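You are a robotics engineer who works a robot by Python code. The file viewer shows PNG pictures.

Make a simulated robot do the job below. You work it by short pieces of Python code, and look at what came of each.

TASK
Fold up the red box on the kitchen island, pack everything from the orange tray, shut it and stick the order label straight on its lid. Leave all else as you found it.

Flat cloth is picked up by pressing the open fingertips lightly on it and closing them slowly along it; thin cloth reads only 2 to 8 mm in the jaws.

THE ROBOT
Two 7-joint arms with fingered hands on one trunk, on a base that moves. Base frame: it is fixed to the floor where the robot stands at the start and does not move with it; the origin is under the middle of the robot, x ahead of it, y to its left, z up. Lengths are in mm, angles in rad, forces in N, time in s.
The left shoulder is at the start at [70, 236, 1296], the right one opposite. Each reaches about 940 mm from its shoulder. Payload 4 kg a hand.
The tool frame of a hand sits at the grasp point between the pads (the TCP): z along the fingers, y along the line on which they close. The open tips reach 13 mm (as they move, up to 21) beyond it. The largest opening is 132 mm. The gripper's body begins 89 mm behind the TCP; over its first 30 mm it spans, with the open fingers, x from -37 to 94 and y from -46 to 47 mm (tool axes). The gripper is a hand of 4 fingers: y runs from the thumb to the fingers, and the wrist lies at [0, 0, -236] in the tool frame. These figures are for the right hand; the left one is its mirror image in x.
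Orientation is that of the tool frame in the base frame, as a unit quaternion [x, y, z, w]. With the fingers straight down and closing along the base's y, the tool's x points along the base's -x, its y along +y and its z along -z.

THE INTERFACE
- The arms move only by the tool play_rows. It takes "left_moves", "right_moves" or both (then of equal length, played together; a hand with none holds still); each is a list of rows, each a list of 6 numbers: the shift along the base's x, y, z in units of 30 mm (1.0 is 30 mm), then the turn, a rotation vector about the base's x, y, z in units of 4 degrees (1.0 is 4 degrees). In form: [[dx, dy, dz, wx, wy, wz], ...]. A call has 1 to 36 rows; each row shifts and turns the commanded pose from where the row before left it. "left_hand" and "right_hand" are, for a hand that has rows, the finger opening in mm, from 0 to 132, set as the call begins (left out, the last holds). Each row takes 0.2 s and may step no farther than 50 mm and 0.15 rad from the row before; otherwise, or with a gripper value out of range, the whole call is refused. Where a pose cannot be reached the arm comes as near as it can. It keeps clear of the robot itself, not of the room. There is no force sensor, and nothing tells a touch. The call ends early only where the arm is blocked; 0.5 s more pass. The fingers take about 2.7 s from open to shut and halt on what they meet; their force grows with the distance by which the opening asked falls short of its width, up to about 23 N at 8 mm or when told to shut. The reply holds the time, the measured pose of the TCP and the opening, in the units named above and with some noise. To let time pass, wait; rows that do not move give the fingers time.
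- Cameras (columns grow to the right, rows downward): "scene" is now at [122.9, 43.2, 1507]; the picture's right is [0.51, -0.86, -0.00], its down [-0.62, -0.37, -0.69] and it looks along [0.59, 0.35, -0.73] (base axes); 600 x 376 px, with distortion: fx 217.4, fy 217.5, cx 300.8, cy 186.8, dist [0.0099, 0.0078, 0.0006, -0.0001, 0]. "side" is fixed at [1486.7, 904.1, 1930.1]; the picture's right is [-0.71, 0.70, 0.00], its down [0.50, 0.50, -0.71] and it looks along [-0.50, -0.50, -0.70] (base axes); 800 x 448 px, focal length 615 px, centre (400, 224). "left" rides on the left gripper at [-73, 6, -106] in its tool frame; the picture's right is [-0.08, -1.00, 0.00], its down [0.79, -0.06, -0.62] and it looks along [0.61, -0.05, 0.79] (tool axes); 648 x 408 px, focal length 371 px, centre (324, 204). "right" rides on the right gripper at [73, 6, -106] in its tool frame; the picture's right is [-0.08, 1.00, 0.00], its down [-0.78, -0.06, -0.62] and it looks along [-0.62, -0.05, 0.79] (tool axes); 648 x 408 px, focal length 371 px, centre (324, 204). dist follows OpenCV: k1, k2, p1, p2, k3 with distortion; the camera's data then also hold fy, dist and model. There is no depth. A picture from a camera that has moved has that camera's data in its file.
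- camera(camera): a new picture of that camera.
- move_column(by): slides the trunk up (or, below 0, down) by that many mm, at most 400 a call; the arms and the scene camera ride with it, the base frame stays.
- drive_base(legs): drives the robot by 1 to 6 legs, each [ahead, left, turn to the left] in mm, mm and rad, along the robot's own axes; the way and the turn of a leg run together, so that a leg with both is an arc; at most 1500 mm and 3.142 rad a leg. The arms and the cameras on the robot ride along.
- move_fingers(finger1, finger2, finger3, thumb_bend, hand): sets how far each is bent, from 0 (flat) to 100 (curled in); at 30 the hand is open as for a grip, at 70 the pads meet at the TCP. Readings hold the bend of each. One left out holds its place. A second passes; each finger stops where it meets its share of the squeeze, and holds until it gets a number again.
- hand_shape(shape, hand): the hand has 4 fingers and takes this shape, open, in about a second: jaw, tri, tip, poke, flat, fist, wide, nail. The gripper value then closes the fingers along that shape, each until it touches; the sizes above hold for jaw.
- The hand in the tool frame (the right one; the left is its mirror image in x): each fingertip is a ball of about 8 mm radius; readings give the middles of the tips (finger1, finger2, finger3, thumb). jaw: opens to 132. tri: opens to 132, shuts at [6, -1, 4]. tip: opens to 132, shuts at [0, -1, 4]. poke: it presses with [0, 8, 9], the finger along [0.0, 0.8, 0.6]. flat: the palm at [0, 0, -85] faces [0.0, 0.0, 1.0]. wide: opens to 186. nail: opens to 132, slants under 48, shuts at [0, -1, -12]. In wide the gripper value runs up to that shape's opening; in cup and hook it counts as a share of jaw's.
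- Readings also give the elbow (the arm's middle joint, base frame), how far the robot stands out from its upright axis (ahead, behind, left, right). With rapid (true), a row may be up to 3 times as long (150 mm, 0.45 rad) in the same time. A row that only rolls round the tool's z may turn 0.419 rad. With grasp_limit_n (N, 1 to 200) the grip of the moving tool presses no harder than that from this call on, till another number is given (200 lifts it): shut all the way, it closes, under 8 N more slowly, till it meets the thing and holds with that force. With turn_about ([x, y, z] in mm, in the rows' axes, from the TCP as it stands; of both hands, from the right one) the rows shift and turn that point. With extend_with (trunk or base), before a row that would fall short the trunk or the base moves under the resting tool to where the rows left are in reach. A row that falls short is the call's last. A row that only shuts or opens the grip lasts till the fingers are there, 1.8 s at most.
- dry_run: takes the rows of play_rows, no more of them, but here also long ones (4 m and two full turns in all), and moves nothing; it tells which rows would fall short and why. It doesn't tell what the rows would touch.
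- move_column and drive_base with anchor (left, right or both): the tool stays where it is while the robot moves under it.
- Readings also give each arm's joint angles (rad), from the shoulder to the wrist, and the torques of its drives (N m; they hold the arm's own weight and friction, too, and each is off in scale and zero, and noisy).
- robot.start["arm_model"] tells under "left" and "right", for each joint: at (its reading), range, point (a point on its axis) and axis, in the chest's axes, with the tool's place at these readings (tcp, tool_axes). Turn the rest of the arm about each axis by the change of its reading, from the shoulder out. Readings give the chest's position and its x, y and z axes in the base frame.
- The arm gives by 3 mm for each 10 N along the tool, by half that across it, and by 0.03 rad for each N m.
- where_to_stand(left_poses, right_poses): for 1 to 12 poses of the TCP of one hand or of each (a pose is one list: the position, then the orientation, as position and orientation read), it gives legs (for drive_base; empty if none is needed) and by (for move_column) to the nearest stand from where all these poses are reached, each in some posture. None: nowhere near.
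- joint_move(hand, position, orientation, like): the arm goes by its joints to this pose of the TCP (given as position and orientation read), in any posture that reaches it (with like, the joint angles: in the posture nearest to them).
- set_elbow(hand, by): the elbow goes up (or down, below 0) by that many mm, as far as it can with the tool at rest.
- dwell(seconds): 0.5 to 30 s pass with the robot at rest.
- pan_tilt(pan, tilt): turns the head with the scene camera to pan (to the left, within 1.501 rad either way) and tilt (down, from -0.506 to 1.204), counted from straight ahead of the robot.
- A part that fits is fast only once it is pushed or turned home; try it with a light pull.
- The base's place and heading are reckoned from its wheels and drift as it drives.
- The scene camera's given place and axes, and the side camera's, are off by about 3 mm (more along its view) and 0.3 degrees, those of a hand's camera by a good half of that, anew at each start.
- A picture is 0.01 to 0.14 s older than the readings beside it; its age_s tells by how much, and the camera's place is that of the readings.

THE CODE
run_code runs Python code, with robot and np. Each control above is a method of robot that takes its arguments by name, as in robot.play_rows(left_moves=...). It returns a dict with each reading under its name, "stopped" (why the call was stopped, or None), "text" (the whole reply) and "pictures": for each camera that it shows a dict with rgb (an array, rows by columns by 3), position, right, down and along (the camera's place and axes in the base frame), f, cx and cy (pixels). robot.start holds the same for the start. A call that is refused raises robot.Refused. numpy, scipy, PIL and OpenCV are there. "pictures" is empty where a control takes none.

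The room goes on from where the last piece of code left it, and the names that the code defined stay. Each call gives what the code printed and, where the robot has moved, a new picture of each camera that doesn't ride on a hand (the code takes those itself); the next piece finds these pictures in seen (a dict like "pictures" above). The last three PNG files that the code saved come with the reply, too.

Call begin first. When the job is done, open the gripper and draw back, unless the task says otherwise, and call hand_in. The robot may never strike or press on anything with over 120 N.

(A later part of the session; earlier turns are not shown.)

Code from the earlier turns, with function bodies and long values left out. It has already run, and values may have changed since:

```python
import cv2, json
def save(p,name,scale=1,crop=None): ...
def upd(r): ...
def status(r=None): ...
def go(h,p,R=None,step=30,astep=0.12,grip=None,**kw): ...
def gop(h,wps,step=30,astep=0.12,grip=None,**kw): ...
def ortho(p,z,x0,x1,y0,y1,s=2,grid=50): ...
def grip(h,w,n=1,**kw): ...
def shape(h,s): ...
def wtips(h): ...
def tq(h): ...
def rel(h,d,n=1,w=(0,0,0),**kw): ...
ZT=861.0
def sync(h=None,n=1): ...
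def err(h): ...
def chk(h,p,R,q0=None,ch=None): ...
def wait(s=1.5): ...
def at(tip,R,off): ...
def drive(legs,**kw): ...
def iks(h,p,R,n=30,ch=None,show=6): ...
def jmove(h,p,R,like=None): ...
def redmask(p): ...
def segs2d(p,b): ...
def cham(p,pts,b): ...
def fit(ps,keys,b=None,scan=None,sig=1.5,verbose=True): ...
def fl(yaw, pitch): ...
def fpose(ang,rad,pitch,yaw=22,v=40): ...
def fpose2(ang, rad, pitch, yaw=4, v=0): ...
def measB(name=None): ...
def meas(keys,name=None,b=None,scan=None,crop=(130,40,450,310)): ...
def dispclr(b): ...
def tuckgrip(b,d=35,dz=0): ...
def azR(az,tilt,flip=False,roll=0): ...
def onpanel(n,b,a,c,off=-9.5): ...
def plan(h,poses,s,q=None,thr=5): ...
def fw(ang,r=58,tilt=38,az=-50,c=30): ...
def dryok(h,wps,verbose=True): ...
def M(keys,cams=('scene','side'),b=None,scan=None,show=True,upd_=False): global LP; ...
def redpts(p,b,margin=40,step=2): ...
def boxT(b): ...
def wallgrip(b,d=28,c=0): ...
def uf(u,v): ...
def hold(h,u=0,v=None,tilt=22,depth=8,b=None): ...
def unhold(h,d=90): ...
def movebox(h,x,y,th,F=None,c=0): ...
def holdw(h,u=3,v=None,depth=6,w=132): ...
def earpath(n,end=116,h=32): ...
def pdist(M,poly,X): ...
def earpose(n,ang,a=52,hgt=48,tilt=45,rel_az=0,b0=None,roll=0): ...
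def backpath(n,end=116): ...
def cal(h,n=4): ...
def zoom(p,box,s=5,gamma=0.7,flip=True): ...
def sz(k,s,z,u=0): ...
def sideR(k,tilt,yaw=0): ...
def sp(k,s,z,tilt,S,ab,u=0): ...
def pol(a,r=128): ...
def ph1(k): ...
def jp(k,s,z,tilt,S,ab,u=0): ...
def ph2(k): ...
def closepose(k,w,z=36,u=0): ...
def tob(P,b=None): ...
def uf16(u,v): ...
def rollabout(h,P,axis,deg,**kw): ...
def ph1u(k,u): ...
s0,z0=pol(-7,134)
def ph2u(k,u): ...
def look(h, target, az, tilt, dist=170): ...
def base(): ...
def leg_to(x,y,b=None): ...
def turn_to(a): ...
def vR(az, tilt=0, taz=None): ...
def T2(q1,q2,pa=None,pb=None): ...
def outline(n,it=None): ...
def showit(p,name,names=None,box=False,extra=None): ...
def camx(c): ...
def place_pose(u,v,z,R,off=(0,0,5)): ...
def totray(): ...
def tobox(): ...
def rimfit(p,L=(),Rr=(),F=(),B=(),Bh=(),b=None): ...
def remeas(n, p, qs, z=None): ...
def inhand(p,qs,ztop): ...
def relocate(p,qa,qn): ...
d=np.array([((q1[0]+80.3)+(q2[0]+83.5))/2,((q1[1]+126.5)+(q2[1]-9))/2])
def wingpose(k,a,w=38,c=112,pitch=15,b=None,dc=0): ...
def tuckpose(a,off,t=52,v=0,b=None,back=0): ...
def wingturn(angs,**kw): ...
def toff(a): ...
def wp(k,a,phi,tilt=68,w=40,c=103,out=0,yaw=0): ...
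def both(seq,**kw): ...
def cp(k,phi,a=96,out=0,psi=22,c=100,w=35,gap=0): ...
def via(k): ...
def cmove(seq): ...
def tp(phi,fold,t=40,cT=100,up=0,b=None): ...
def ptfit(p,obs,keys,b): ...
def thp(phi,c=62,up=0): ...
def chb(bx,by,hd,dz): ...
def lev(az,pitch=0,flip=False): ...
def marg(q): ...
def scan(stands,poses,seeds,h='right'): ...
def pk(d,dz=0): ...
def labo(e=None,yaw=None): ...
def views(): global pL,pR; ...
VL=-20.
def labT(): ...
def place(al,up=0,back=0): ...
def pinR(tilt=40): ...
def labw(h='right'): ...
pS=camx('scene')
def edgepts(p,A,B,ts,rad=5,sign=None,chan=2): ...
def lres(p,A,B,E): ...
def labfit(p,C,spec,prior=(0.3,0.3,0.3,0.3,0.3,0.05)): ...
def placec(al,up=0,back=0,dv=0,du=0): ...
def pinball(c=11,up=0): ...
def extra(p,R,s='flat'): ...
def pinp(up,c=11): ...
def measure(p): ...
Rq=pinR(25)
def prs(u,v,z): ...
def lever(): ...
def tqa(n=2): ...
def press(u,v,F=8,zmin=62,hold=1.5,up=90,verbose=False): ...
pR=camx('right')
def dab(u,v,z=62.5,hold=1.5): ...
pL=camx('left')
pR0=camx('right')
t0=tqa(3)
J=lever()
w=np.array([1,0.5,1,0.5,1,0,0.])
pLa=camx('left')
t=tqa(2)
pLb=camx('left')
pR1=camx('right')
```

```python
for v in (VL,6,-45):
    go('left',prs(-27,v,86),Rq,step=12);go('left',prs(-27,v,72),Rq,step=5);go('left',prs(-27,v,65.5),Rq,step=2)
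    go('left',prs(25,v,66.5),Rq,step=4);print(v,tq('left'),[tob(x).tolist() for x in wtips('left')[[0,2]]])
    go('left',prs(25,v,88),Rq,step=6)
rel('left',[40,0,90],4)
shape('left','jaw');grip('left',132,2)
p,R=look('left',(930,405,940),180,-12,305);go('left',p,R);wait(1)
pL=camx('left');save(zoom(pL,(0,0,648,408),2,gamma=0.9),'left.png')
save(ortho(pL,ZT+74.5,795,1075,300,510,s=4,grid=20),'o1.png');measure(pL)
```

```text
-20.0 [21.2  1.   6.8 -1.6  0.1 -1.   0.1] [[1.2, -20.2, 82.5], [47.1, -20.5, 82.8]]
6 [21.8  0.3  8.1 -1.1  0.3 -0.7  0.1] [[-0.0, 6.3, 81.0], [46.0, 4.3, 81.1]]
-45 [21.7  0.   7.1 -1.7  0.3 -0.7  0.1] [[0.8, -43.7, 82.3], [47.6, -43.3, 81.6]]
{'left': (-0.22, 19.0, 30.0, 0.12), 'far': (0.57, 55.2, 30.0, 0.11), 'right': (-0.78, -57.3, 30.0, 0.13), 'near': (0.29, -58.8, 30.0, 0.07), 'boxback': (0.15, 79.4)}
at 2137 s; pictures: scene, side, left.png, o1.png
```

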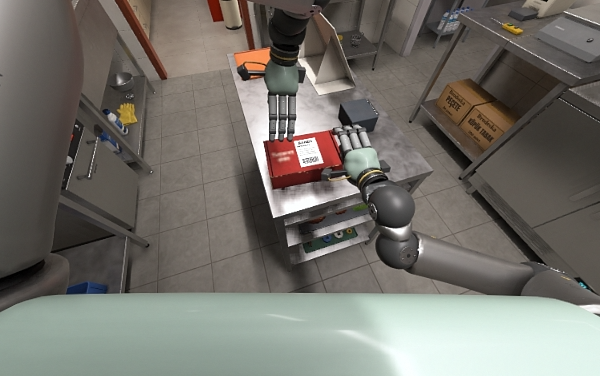

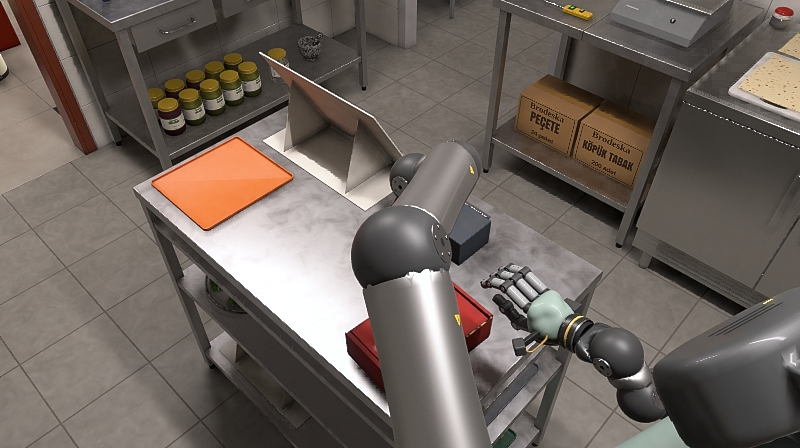

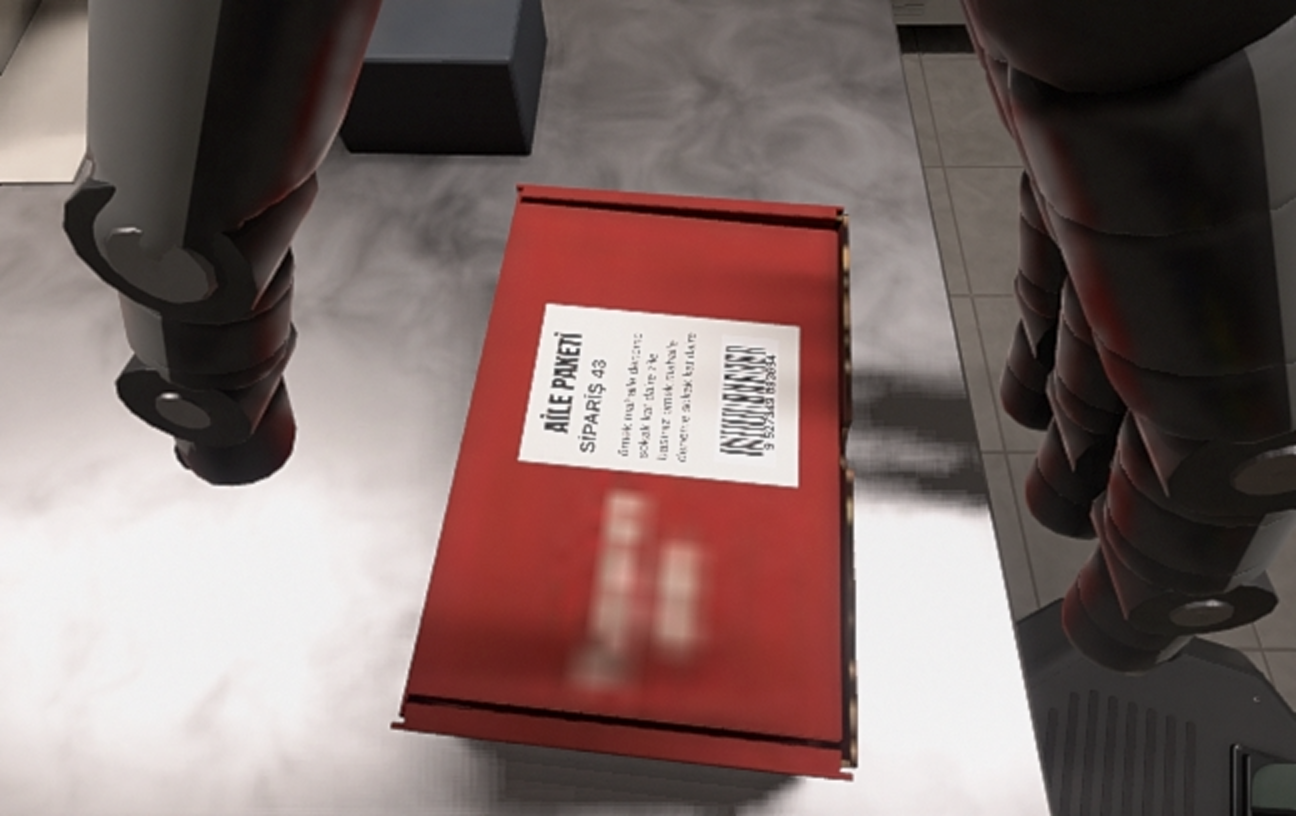

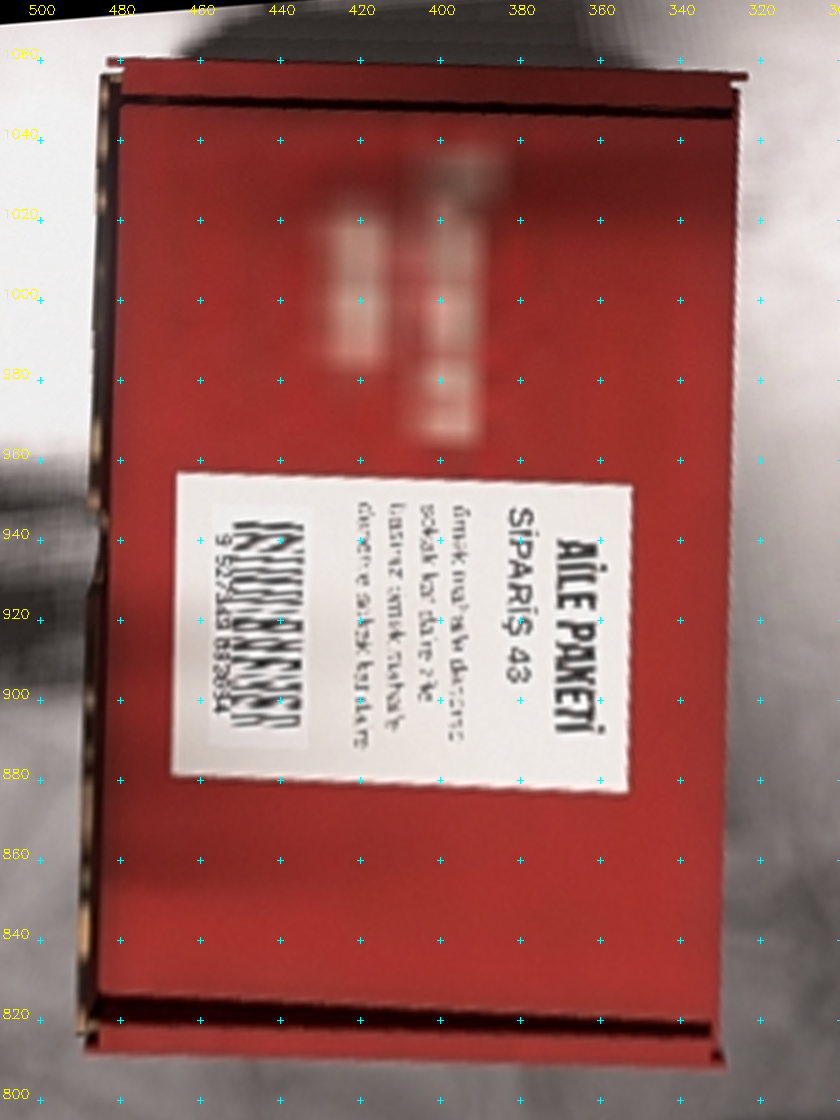

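```python
go('left',np.array([1260,520,1150.]),vR(80))
p=np.array([760,520,1170.]);R=lev(-80,10);chk('right',p,R)
go('right',p,R,step=20)
grip('right',132,6,grasp_limit_n=200)
wait(30);status()
pS=camx('side');s0=robot.start['pictures']['side']['rgb']
save(np.vstack([s0,pS['rgb']]),'z1.png')
save(zoom(pS,(320,250,520,420),6,gamma=0.8,flip=False),'z2.png')
d=np.abs(cv2.GaussianBlur(s0.astype(float),(0,0),1)-cv2.GaussianBlur(pS['rgb'].astype(float),(0,0),1)).max(2)
save(cv2.resize(np.dstack([np.clip(d*3,0,255).astype(np.uint8)]*3),None,fx=1.6,fy=1.6),'z3.png')
```

```text
right [ 760.  520. 1170.] e 5.0 1.1 q [2.13, 1.46, -2.51, 2.45, 0.24, -0.51, 1.38] elb [ 502.2 1019.6 1298.9] clear sign/table (545, 278)
!! right hand out of reach, approached as far as the arm can: row 2 (row 2: joint 4 at its end (1 is at the shoulder); short by 8.0 mm and 0.017 rad)
STOPPED: None
Traceback (most recent call last):
  File "code223", line 3, in <module>
    go('right',p,R,step=20)
    ~~^^^^^^^^^^^^^^^^^^^^^
  File "code3", line 38, in go
    return play(rows if h=='left' else None,rows if h=='right' else None,**kw)
  File "code14", line 25, in play
    raise RuntimeError('move fell short')
RuntimeError: move fell short
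at 2141 s; pictures: scene, side
```

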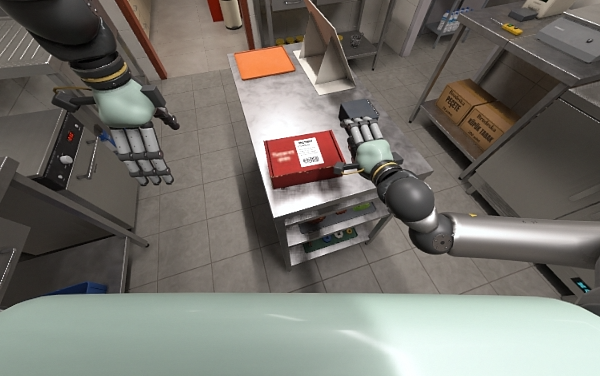

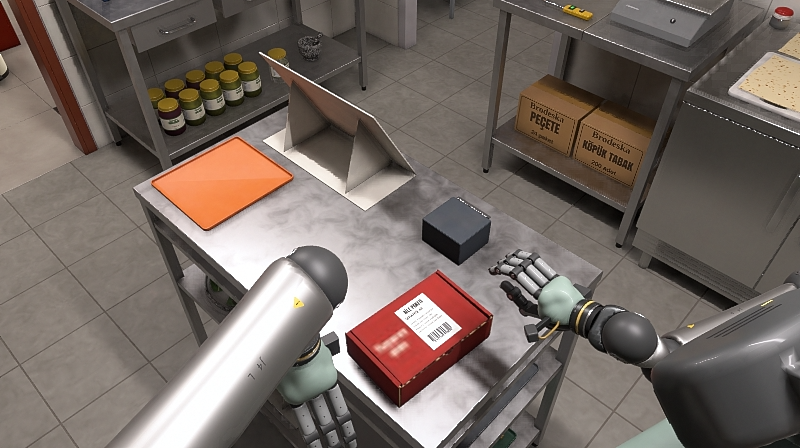

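```python
upd(robot.move_column(by=120));wait(0.5);sync()
grip('right',132,6,grasp_limit_n=200)
wait(30);status()
pS=camx('side');s0=robot.start['pictures']['side']['rgb']
save(np.vstack([s0,pS['rgb']]),'z1.png')
save(zoom(pS,(320,250,520,420),6,gamma=0.8,flip=False),'z2.png')
a=cv2.cvtColor(np.ascontiguousarray(s0),cv2.COLOR_RGB2GRAY);b_=cv2.cvtColor(np.ascontiguousarray(pS['rgb']),cv2.COLOR_RGB2GRAY)
save(cv2.resize(np.dstack([a,b_,b_]),None,fx=1.7,fy=1.7,interpolation=cv2.INTER_CUBIC),'z3.png')
```

```text
left [1261.3, 519.5, 1272.5] y [0.17, 0.99, 0.01] z [0.0, 0.01, -1.0] w 131.3 jaw q [2.653, 0.82, -2.36, 2.159, -1.288, 0.607, -0.349] elb [1503.4, 684.3, 1622.2]
right [840.5, 522.4, 1208.9] y [-0.0, -0.28, 0.96] z [0.02, -0.96, -0.28] w 131.7 jaw q [0.862, 1.016, -1.614, 2.515, 0.941, -1.018, 0.539] elb [541.2, 906.5, 1273.0]
t 2176.3 stopped None base [1096.9, 1001.4, -1.819] trunk [-889.0, 51.0]
at 2176 s; pictures: scene, side, z1.png, z2.png, z3.png
```

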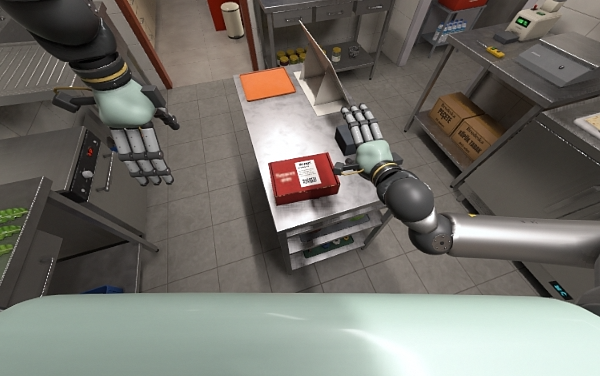

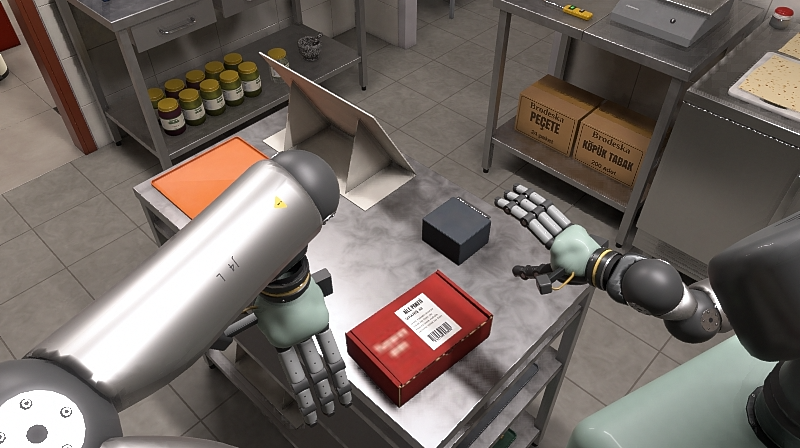

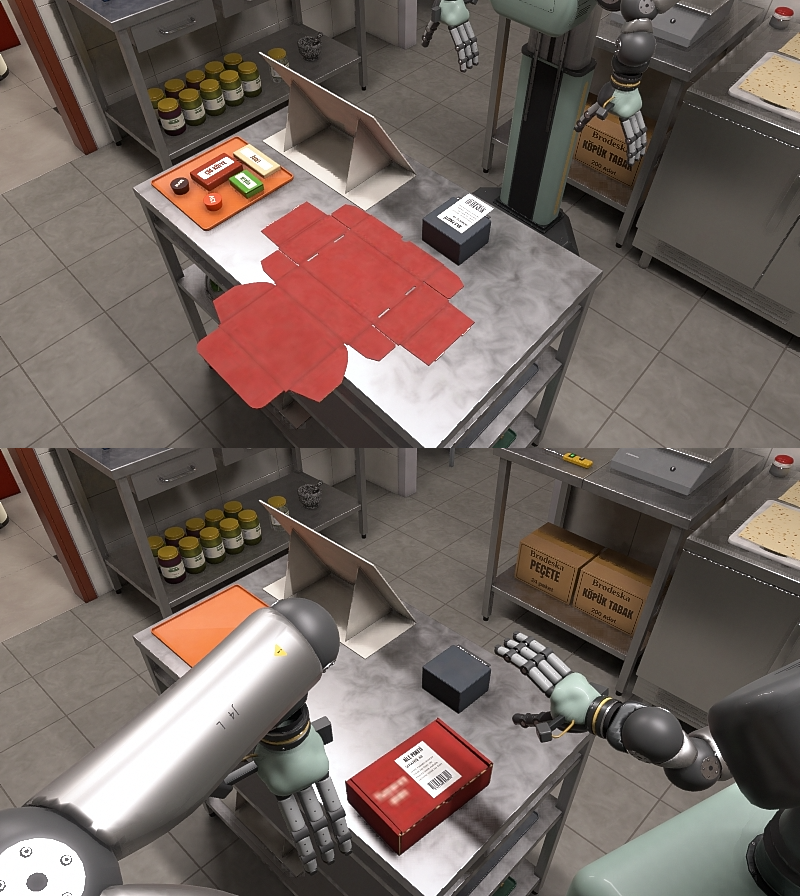

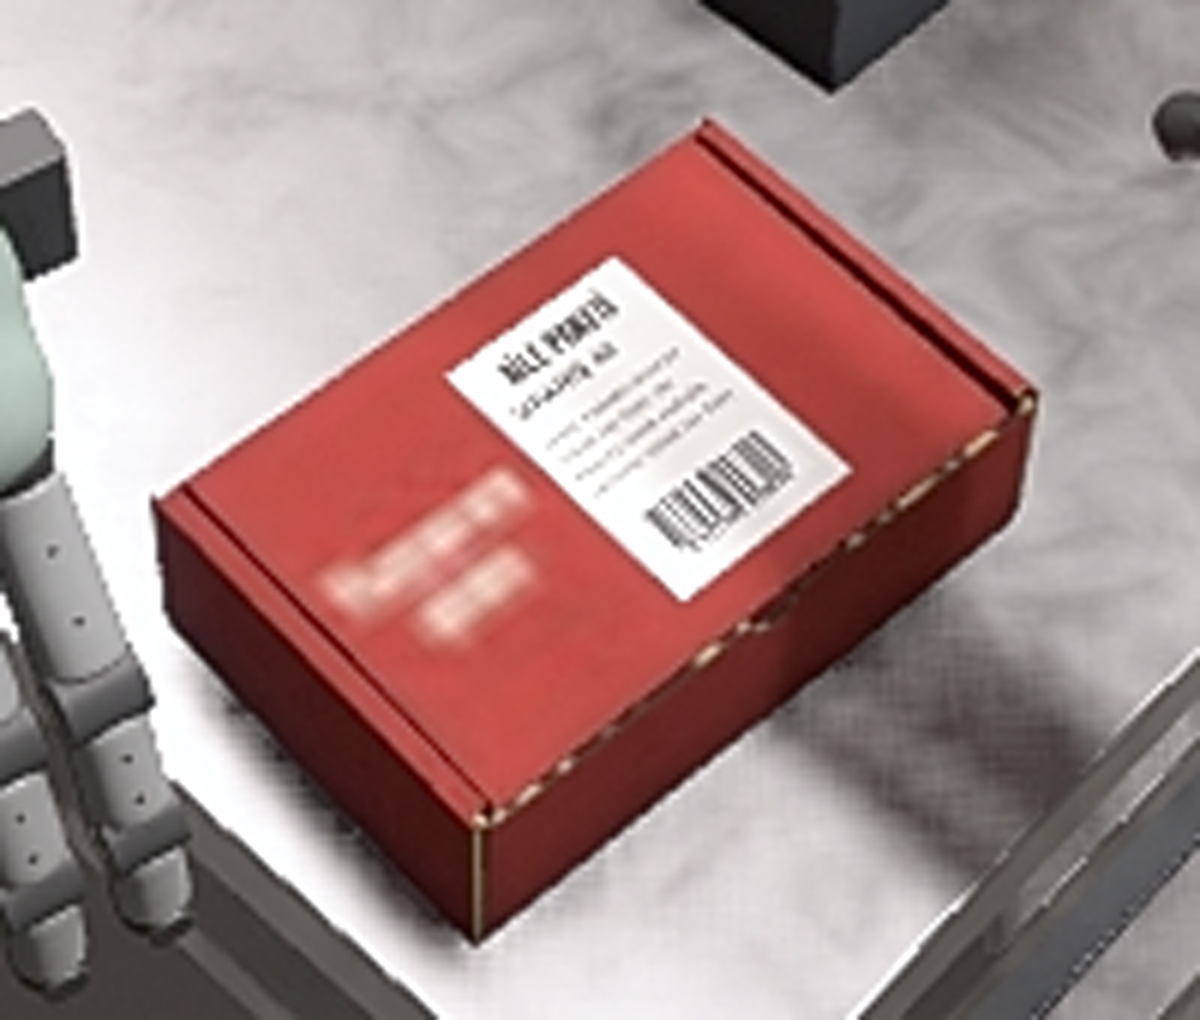

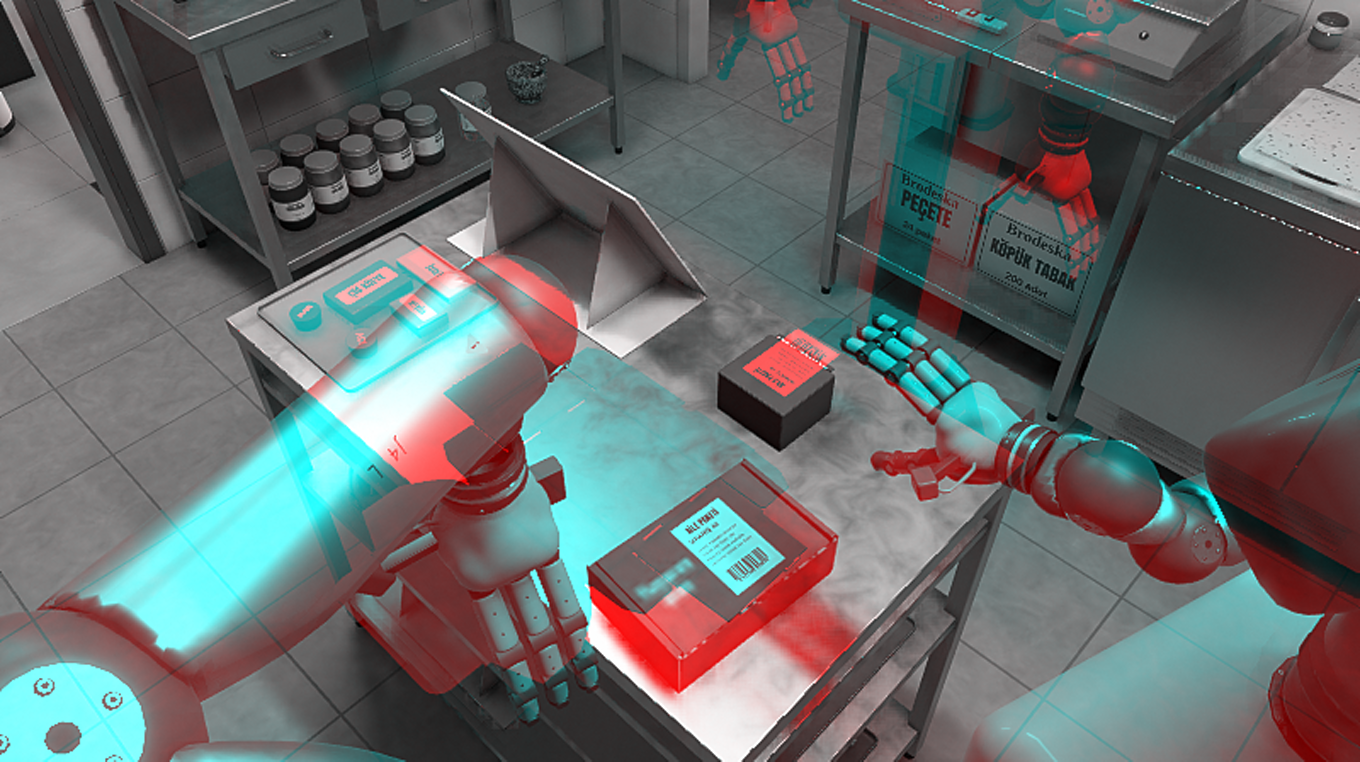

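Request:
hand_in()

```text
Handed in.
```

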